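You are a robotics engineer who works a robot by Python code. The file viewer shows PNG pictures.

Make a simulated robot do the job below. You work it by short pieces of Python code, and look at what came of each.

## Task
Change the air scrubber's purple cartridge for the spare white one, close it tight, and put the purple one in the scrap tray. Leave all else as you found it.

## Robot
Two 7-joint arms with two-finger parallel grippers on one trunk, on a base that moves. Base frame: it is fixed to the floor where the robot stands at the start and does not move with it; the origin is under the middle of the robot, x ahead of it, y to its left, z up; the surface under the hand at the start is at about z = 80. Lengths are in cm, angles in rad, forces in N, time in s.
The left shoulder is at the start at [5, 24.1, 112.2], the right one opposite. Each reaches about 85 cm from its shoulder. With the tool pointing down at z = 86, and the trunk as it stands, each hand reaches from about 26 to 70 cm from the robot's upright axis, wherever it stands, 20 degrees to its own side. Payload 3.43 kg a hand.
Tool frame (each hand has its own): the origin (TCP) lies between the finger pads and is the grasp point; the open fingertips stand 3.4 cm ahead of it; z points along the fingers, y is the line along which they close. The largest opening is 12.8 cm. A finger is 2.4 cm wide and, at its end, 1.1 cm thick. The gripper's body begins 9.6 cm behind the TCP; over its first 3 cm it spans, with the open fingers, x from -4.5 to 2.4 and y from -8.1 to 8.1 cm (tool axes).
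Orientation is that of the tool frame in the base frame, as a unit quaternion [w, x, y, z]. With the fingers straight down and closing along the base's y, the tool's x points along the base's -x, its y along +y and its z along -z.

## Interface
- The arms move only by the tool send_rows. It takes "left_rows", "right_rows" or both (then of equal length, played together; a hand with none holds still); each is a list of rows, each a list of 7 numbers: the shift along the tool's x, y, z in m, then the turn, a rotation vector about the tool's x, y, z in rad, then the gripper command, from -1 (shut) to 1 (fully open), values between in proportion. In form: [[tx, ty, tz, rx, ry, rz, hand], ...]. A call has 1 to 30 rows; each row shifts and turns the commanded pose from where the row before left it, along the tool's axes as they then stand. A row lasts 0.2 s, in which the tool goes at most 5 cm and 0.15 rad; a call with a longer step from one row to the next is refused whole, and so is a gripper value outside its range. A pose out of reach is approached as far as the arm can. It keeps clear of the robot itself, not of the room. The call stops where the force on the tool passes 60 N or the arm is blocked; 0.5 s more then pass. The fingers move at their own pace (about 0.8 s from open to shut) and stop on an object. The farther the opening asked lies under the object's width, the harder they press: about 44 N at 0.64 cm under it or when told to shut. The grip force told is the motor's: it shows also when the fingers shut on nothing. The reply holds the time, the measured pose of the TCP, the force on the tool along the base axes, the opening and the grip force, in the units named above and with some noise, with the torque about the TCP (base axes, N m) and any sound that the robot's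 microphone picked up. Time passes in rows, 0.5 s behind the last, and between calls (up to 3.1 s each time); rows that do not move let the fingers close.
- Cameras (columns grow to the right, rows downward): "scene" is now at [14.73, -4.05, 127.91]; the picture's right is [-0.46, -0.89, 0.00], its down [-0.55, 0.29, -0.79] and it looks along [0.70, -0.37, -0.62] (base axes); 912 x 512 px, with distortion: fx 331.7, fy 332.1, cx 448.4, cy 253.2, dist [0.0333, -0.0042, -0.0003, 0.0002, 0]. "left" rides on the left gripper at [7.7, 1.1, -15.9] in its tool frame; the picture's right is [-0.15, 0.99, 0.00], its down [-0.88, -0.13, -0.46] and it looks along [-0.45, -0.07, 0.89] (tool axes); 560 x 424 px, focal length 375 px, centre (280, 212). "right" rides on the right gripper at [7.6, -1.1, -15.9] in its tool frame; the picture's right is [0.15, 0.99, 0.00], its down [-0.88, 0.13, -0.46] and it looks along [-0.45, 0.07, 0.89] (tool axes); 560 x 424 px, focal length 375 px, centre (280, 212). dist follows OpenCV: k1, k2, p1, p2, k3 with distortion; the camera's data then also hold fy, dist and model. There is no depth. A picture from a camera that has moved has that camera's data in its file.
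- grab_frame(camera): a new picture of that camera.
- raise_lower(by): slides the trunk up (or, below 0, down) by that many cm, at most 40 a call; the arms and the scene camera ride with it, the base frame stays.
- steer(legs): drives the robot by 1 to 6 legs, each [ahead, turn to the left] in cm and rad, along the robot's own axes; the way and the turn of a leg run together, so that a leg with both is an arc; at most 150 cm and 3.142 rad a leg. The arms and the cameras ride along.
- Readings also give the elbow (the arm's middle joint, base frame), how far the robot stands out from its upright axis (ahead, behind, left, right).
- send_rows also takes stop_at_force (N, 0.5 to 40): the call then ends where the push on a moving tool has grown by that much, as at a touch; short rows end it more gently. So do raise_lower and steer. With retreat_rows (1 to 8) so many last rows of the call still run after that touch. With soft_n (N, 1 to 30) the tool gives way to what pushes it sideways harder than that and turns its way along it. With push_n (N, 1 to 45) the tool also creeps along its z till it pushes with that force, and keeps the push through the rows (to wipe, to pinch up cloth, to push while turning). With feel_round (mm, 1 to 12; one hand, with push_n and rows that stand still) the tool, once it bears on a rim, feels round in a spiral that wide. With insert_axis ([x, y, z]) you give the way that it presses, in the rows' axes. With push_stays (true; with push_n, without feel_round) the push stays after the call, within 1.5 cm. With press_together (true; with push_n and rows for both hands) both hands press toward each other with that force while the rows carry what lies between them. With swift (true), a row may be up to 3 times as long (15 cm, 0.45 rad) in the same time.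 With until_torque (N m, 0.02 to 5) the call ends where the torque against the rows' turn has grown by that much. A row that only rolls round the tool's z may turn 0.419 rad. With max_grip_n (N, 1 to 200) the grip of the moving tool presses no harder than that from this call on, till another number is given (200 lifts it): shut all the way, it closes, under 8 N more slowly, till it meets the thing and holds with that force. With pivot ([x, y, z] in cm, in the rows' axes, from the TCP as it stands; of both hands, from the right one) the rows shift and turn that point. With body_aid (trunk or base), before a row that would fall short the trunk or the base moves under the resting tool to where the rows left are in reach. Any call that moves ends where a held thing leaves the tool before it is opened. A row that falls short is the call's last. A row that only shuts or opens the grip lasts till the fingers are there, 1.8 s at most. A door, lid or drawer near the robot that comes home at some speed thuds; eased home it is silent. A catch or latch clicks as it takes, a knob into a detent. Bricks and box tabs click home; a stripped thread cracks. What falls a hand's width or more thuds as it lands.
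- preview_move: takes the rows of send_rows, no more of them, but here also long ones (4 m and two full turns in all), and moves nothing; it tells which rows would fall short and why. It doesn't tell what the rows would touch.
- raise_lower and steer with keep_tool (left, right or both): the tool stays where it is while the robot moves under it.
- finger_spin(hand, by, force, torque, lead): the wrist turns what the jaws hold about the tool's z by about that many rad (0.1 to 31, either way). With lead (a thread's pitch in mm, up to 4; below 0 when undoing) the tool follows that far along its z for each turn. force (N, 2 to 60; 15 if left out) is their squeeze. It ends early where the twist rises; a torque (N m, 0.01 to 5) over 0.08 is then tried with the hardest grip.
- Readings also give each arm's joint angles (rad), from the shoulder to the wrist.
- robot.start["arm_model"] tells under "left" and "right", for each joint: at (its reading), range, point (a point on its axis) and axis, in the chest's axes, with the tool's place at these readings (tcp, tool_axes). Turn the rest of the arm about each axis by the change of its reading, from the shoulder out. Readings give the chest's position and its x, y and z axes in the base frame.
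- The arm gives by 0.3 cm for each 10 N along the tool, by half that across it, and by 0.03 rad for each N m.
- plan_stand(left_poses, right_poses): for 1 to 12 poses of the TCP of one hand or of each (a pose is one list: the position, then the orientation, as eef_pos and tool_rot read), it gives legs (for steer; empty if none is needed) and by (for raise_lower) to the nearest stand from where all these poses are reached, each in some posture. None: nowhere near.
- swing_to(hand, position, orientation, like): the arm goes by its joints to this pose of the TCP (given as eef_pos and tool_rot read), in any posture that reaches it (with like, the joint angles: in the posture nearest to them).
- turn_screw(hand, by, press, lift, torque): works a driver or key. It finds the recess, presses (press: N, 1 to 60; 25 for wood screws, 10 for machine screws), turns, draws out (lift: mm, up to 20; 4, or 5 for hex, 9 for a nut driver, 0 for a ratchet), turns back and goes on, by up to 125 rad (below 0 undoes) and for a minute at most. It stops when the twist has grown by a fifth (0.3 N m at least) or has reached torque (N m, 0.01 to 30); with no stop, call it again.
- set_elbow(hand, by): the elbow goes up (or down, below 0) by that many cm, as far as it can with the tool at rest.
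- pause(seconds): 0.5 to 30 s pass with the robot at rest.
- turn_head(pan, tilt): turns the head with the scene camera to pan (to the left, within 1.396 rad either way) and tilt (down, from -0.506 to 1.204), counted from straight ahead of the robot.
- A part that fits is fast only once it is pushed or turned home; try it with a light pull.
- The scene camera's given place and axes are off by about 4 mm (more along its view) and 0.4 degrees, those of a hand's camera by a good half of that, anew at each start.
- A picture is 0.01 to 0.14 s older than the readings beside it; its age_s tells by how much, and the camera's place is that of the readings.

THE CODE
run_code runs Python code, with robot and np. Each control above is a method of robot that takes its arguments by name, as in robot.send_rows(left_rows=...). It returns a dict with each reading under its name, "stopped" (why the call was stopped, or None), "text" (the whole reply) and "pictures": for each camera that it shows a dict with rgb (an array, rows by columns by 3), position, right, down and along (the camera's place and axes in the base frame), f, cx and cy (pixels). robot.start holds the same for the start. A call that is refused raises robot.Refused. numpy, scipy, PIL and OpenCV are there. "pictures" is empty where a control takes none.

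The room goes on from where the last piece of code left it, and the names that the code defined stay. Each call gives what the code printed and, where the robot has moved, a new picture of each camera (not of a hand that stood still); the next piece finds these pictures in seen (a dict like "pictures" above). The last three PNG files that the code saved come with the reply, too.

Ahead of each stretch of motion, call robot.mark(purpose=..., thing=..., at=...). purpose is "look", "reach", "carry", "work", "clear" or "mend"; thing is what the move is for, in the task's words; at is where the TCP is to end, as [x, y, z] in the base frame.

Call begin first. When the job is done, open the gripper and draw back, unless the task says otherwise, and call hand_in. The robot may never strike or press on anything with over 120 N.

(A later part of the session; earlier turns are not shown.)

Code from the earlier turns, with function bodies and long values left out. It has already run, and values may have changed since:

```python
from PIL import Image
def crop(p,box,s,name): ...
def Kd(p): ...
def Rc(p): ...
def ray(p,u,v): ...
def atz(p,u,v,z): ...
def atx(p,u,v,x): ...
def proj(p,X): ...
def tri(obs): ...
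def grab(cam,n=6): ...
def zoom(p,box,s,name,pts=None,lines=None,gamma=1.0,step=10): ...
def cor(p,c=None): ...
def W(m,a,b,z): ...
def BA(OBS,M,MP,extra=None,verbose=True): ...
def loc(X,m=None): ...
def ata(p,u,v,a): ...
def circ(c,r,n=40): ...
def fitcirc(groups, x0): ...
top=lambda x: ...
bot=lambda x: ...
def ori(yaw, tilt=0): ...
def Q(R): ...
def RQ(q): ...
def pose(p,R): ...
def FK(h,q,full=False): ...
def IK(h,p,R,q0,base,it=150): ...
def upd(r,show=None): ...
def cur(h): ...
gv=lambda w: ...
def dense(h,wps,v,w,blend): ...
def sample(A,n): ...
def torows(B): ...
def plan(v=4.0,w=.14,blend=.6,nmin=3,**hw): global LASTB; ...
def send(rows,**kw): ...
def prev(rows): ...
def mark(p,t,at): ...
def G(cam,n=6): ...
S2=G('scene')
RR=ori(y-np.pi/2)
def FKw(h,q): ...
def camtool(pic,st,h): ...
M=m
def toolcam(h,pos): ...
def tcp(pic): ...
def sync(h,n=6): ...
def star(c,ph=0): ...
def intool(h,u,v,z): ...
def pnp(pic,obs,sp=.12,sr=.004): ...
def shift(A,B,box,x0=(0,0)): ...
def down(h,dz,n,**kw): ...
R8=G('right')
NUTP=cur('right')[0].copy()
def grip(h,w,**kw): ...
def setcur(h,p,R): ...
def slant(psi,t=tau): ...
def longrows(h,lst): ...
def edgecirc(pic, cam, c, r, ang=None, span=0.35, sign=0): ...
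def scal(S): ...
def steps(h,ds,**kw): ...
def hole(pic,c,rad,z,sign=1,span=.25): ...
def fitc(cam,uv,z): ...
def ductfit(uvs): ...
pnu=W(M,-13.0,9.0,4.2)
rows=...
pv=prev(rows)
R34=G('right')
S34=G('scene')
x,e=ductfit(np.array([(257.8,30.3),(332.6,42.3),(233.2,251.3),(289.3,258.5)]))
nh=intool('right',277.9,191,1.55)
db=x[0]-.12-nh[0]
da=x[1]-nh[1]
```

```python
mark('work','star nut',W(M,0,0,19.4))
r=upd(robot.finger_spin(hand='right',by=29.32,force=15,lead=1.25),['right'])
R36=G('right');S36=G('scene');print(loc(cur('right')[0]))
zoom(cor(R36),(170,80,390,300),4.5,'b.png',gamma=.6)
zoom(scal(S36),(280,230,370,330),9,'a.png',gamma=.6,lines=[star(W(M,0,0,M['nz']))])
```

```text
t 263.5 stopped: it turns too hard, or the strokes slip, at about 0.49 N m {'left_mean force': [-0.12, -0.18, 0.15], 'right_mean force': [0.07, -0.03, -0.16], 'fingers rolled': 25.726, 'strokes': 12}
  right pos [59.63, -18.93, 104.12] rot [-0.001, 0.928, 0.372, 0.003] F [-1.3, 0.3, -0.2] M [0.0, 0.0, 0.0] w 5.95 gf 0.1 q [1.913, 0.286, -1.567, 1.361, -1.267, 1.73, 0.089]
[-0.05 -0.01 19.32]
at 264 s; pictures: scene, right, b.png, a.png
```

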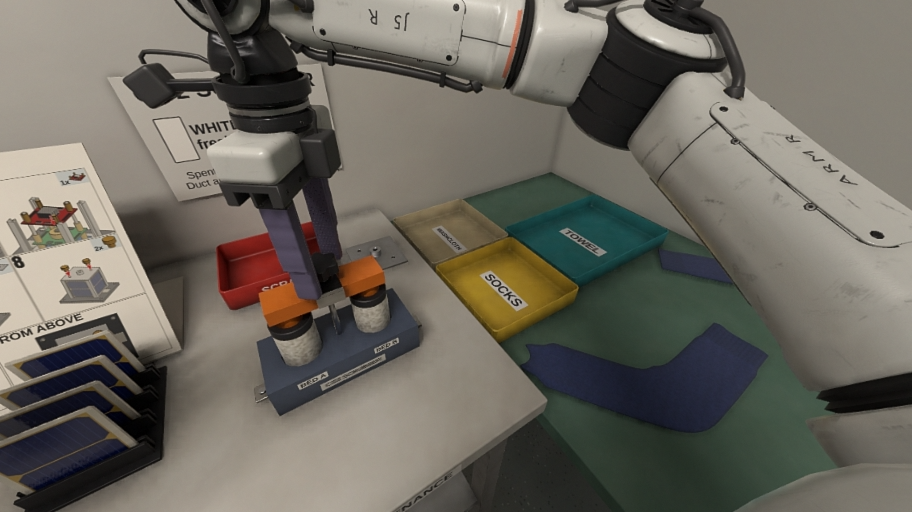

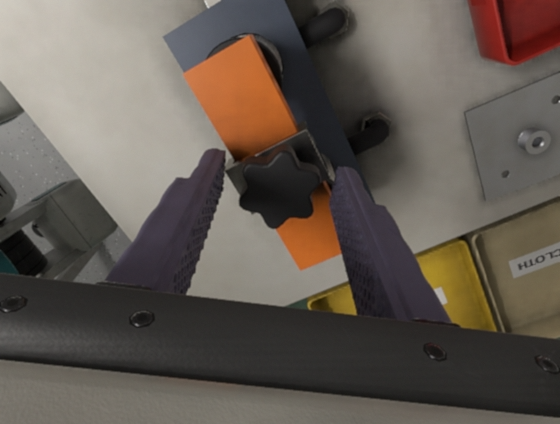

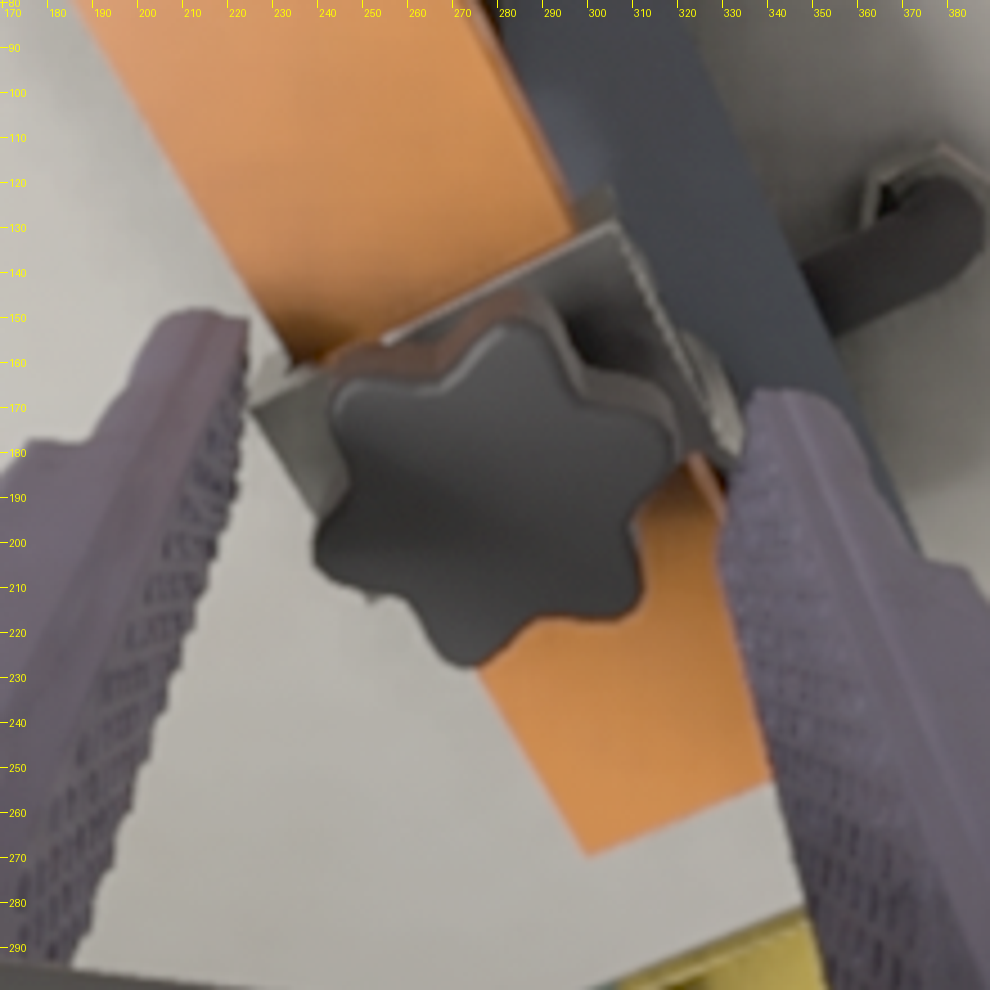

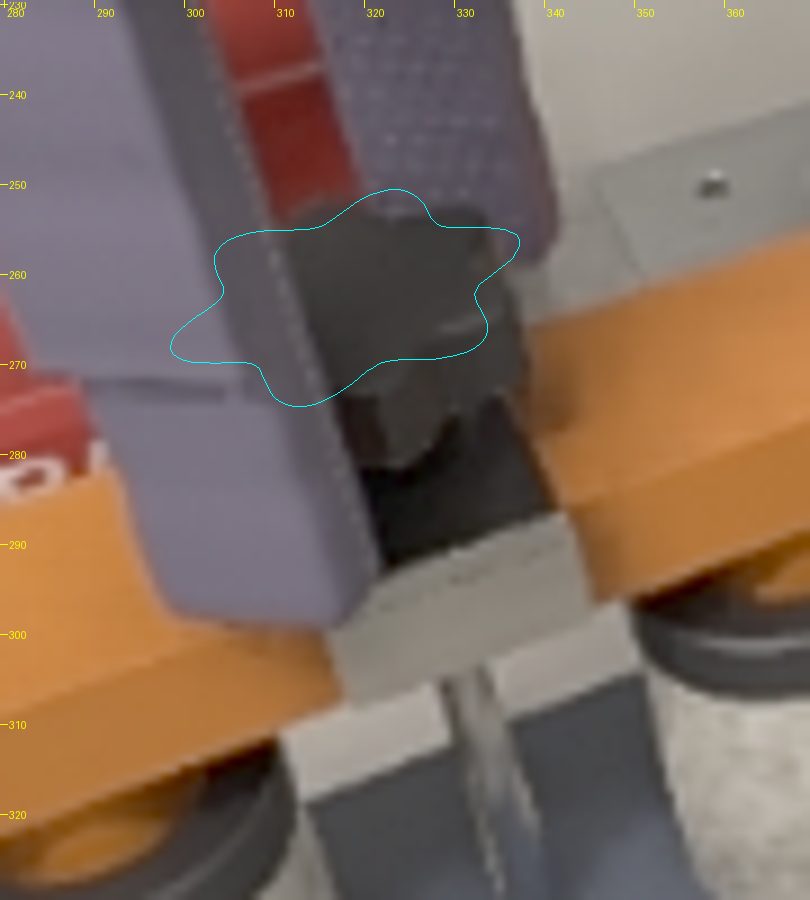

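```python
mark('work','star nut',W(M,0,0,19.35))
r=grip('right',0,max_grip_n=200);Ra=cur('right')[1]
r=send({'right_rows':[[0,0,0.000006,0,0,.03,-1]]*24},until_torque=1.0)
print('turned',(Ra.inv()*cur('right')[1]).as_rotvec()[2]);print(r['text'])
R37=G('right');zoom(cor(R37),(170,80,390,300),4.5,'b.png',gamma=.6)
```

```text
t 264.3 stopped: None {'left_mean force': [0.09, 0.14, -0.17], 'right_mean force': [-0.03, -0.05, 0.05], "right joints allow a turn about the tool's z of": [3.316, -3.142]}
  right pos [59.62, -18.93, 104.12] rot [-0.001, 0.928, 0.372, 0.003] F [-0.9, 0.2, 0.1] M [-0.02, -0.02, 0.0] w 3.9 gf 43.7 q [1.913, 0.286, -1.567, 1.36, -1.267, 1.73, 0.087]
t 269.1 stopped: stopped in row 20 (right hand): the torque grew by the amount asked; the commanded pose is now the measured one {"right joints allow a turn about the tool's z of": [2.793, -3.491], 'stopped in row 20 (right hand)': 'the torque grew by the amount asked; the commanded pose is now the measured one'}
  right pos [59.62, -18.91, 104.1] rot [0.0, 0.993, 0.114, 0.001] F [-1.2, 0.2, 0.3] M [0.13, -0.25, -0.4] w 3.9 gf 44.2 q [1.937, 0.284, -1.606, 1.36, -1.239, 1.707, 0.613]
turned 0.53388767016048
t: 269.1
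left_eef_pos: [53.07, 12.63, 105.74]
left_tool_rot: [0.002, -0.64, 0.768, -0.002]
left_wrist_force: [-0.4, 0.5, -0.3]
left_moment: [-0.02, 0.03, 0.01]
left_grip_width: 7.42
left_grasp_force: 0.0
left_joint angles: [2.082, 1.004, -1.552, 2.087, -1.105, 1.815, -0.36]
left_elbow: [46.23, 40.94, 121.2]
right_eef_pos: [59.62, -18.91, 104.1]
right_tool_rot: [0.0, 0.993, 0.114, 0.001]
right_wrist_force: [-1.2, 0.2, 0.3]
right_moment: [0.13, -0.25, -0.4]
right_grip_width: 3.9
right_grasp_force: 44.2
right_joint angles: [1.937, 0.284, -1.606, 1.36, -1.239, 1.707, 0.613]
right_elbow: [38.56, -39.99, 123.06]
right joints allow a turn about the tool's z of: [2.793, -3.491]
trunk travel left (down, up): [-29.3, 10.8]
robot x, y, heading: [14.16, -1.62, -0.251]
stands out: [57.4, 28.0, 55.2, 37.0]
chest position: [13.62, -1.68, 112.15]
chest axes: [[0.9693, -0.2457, 0.0], [0.2457, 0.9693, -0.0001], [0.0, 0.0001, 1.0]]
head pan, tilt: [-0.482, 0.663]
stopped in row 20 (right hand): the torque grew by the amount asked; the commanded pose is now the measured one
at 269 s; pictures: scene, right, b.png
```

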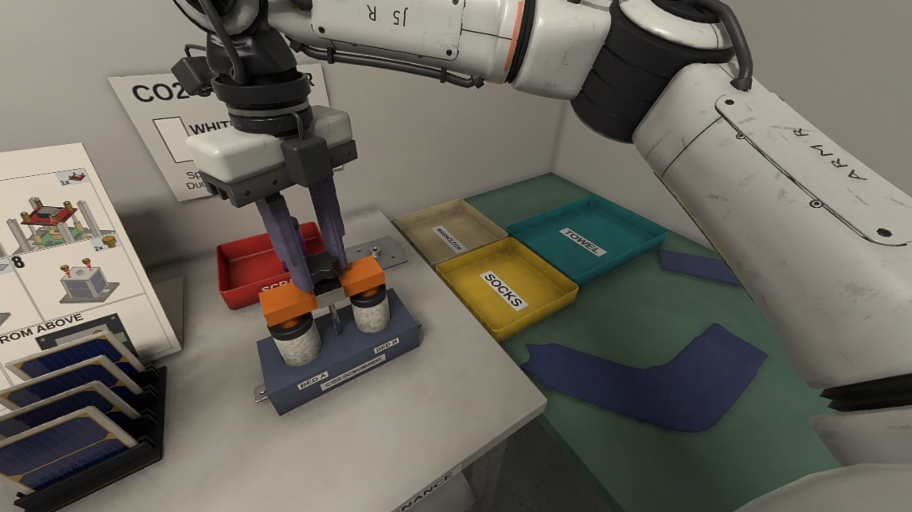

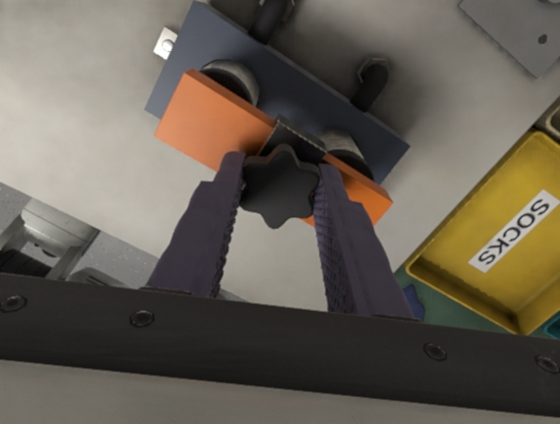

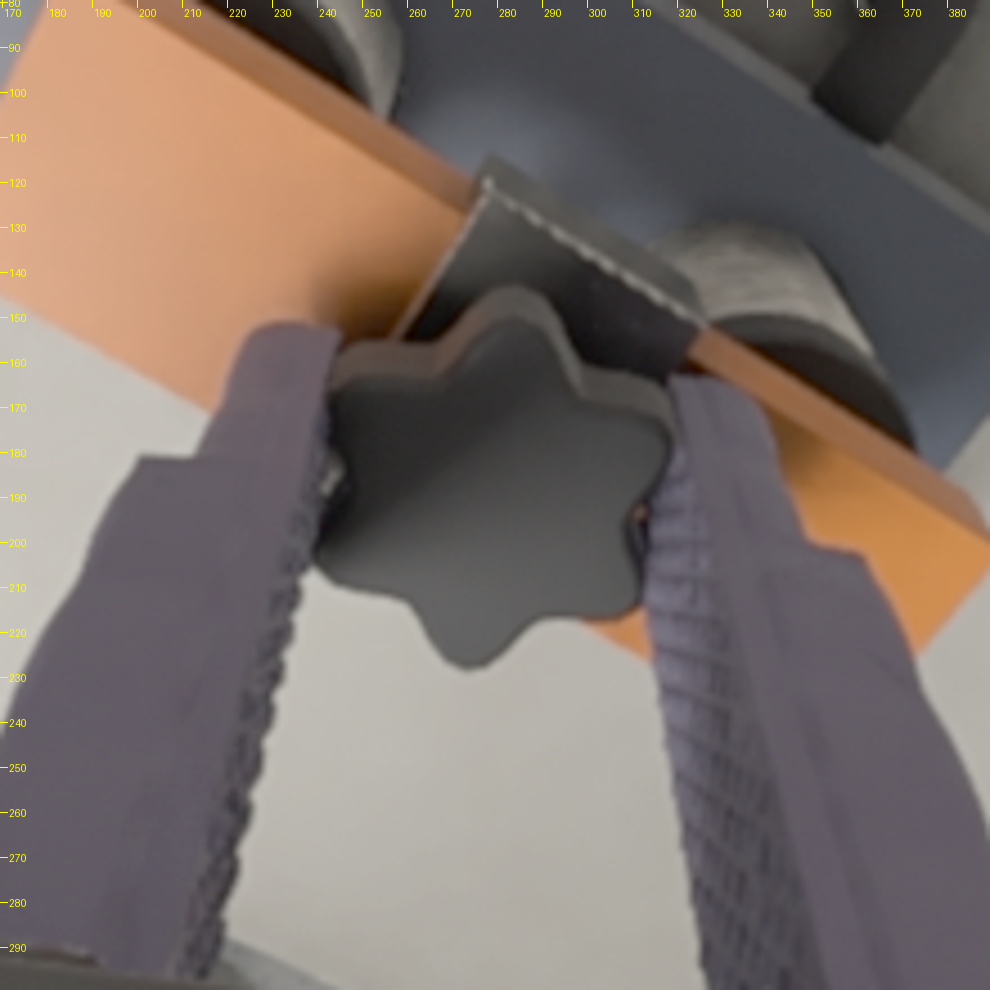

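```python
Rb=cur('right')[1]
r=send({'right_rows':[[0,0,0.000004,0,0,.02,-1]]*21},until_torque=1.8)
print('turned',(Rb.inv()*cur('right')[1]).as_rotvec()[2]);print([l for l in r['text'].split('\n') if 'sound' in l or 'heard' in l or 'moment' in l])
R38=G('right');zoom(cor(R38),(170,80,390,300),4.5,'b.png',gamma=.6)
```

```text
t 274.3 stopped: None {"right joints allow a turn about the tool's z of": [2.094, -4.014]}
  right pos [59.61, -18.91, 104.09] rot [-0.001, 0.998, -0.062, 0.001] F [0.4, 2.3, 1.0] M [-0.22, 0.14, 1.56] w 3.91 gf 44.0 q [1.957, 0.283, -1.634, 1.36, -1.218, 1.689, 0.963]
turned 0.3526969843279555
['left_moment: [0.0, 0.03, -0.01]', 'right_moment: [-0.22, 0.14, 1.56]']
at 274 s; pictures: scene, right, b.png
```

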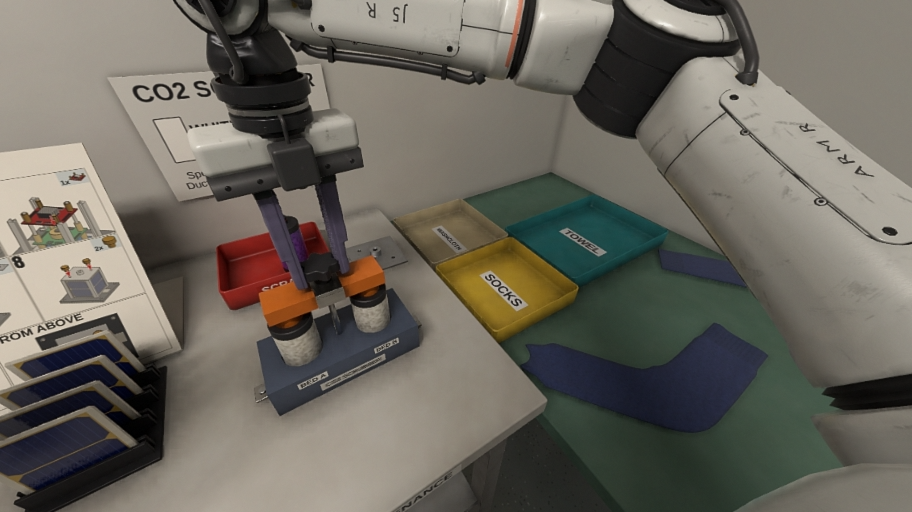

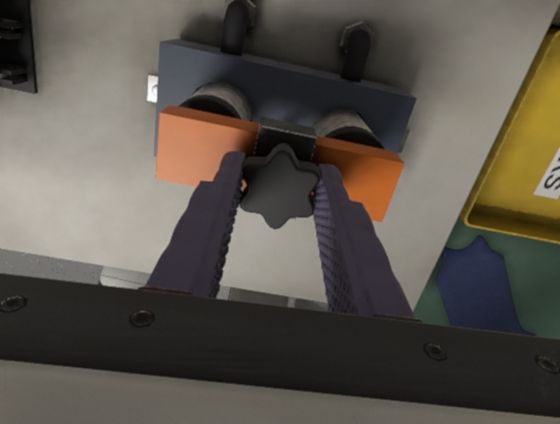

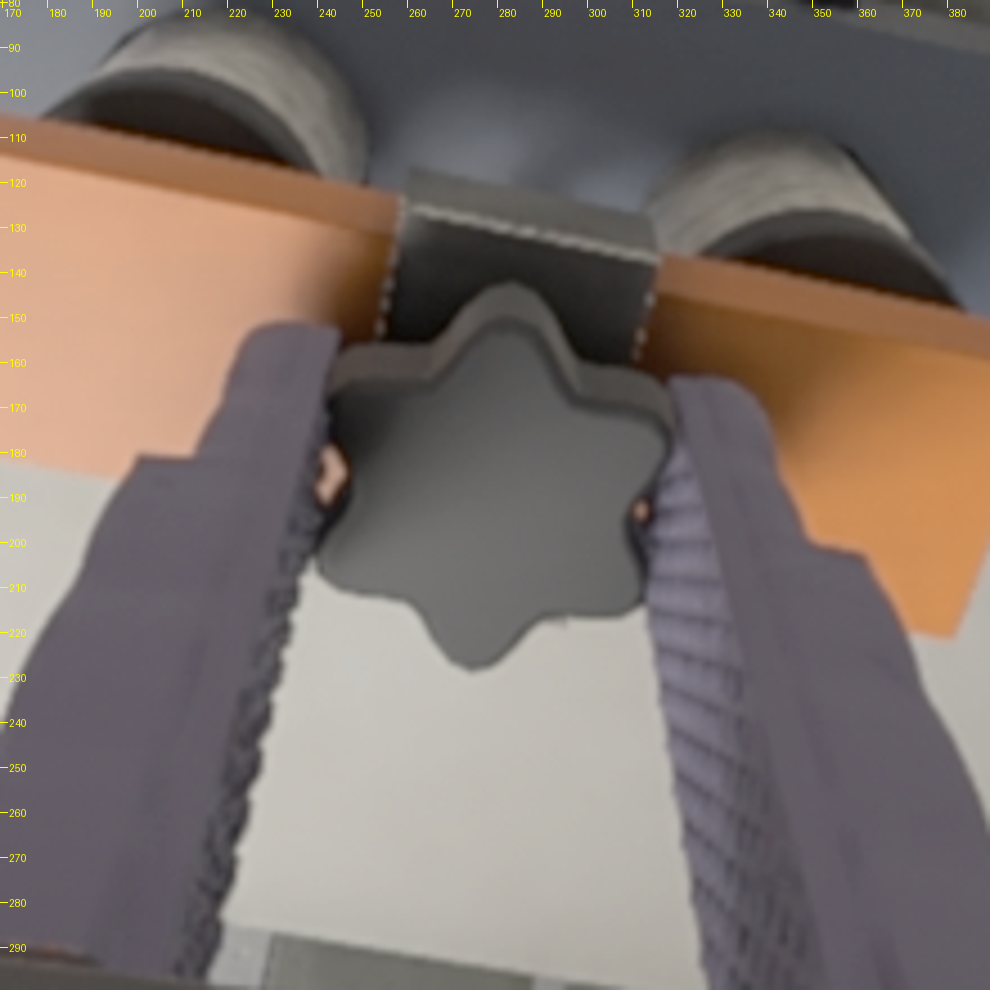

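```python
PE=W(M,-12,-20,23.5);mark('clear','star nut',PE)
r=send({'right_rows':[[0,0,0,0,0,-.03,gv(7.0)],[0,0,0,0,0,0,gv(7.0)],[0,0,0,0,0,0,gv(7.0)]]})
p,R=cur('right')
rows=plan(right=[(p+[0,0,4.5],R,7.0,2),(PE,R,12.8)],blend=.45);pv=prev(rows)
if 'every row' in pv['text'] and r['right_grip_width']>6.5: r=send(rows)
S39=G('scene');s39=scal(S39)
d0=shift(S2,S39,(250,375,345,420))
for n,b in dict(ductL=(255,295,300,328),ductR=(350,252,388,285),saddle=(312,292,348,310),rack=(20,340,170,490),tray=(212,238,262,310),plate=(385,235,412,265)).items(): print(n,shift(S2,S39,b)-d0)
zoom(s39,(205,200,430,420),5,'a.png',gamma=.65,lines=[star(W(M,0,0,M['nz']),-1.49)])
Image.fromarray(np.clip(np.abs(S39['rgb'].astype(int)-S2['rgb'])*3,0,255).astype(np.uint8)).save('b.png')
```

```text
t 275.2 stopped: None {'left_mean force': [0.02, -0.15, 0.11], 'right_mean force': [0.33, 0.93, -0.28], "right joints allow a turn about the tool's z of": [2.094, -4.014]}
  right pos [59.69, -19.05, 104.32] rot [-0.001, 0.997, -0.074, 0.001] F [-0.2, -0.5, -0.4] M [0.0, -0.03, 0.0] w 6.98 gf 0.0 q [1.957, 0.284, -1.635, 1.358, -1.218, 1.689, 0.981]
preview {'right_rows': 12} every row is in reach
t 278.0 stopped: None {"right joints allow a turn about the tool's z of": [2.443, -3.84]}
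  right pos [44.38, -36.49, 108.25] rot [0.002, 0.997, -0.072, 0.001] F [-0.2, 0.9, -0.1] M [0.03, -0.02, 0.02] w 12.63 gf 0.0 q [2.098, 0.983, -1.562, 1.908, -1.136, 1.885, 0.894]
ductL [-0.15  0.12]
ductR [-0.24  0.24]
saddle [-0.03  0.25]
rack [0.43 0.05]
tray [ 0.1  -0.09]
plate [-0.07 -0.22]
at 278 s; pictures: scene, right, a.png, b.png
```

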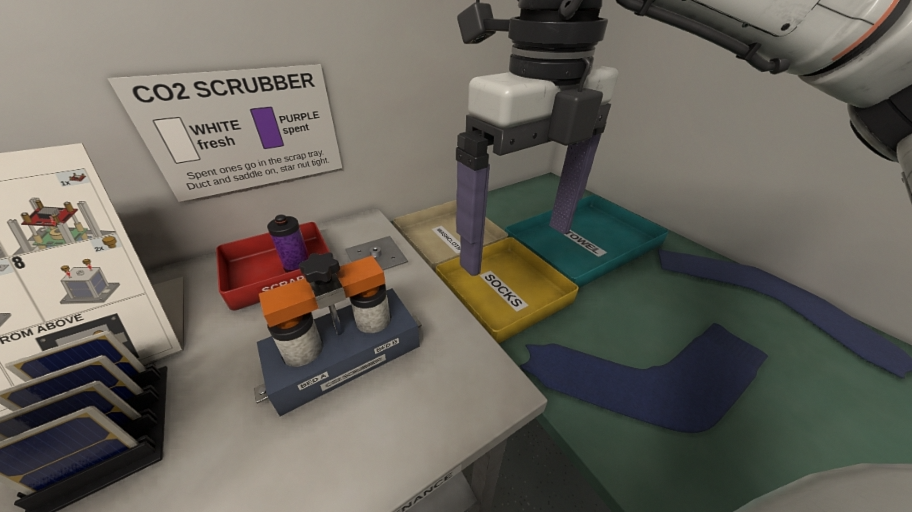

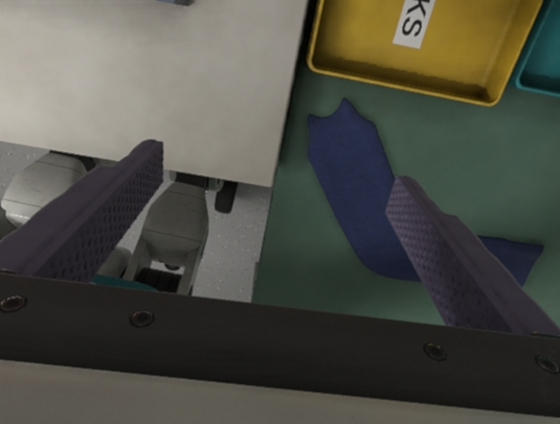

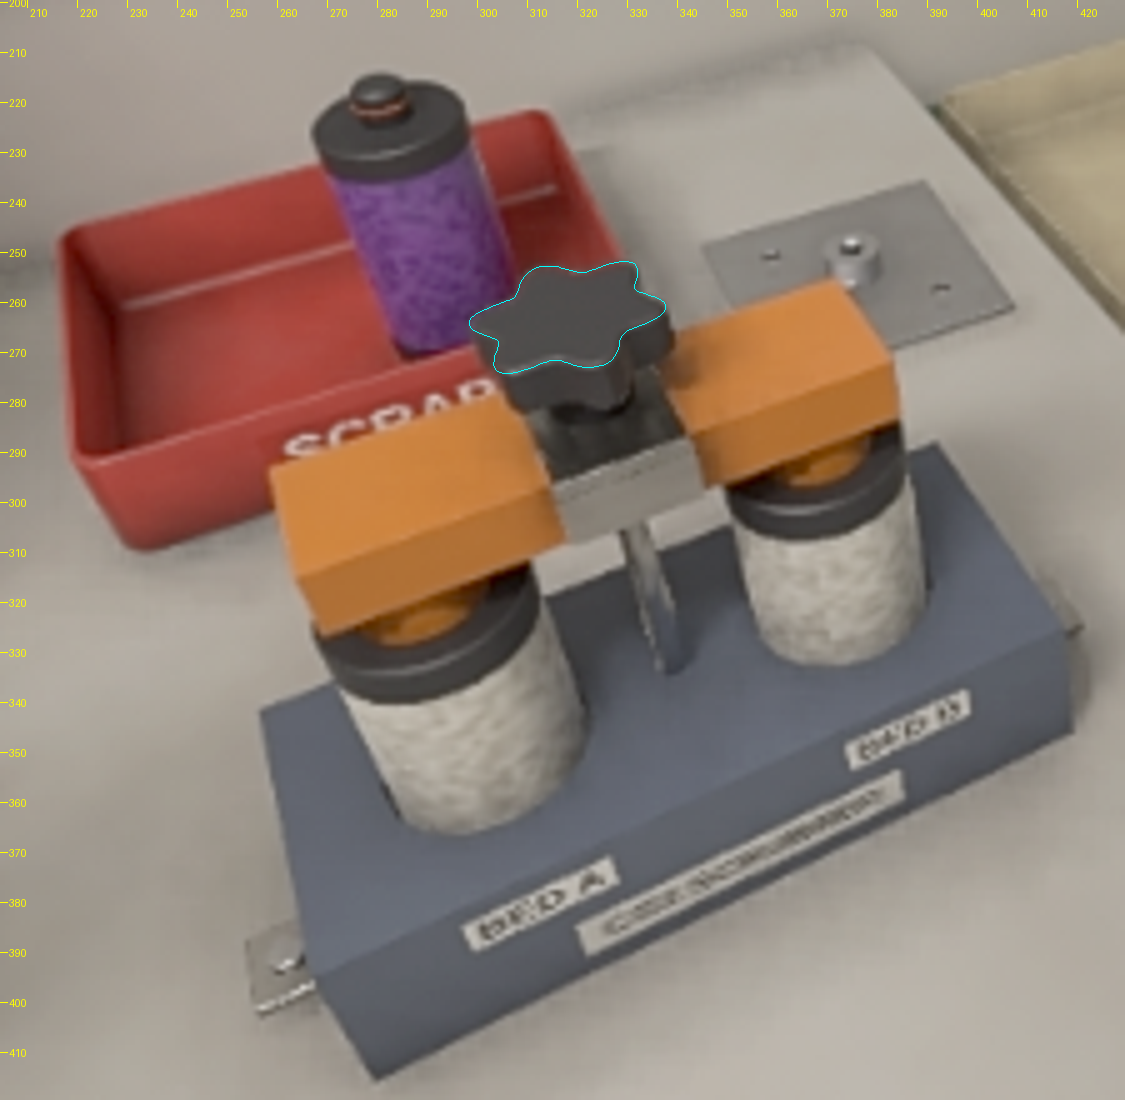

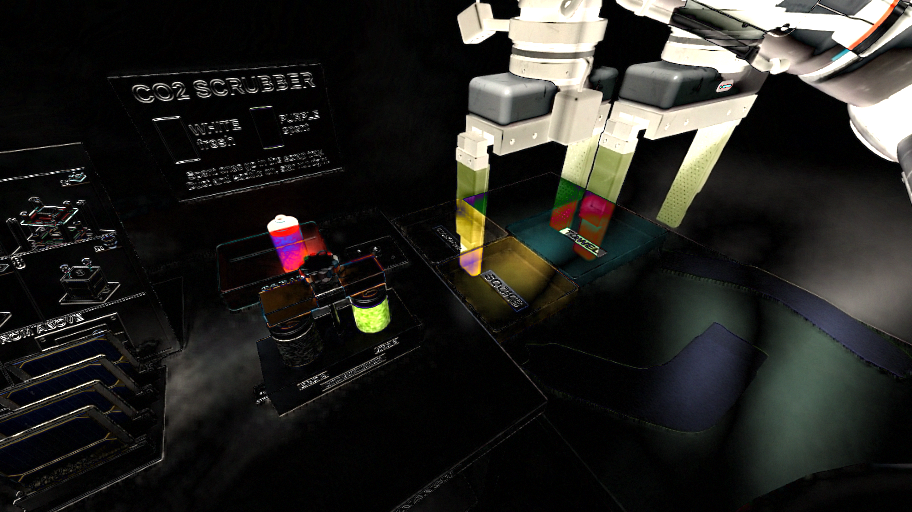

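Request:
hand_in()

```text
Handed in.
```

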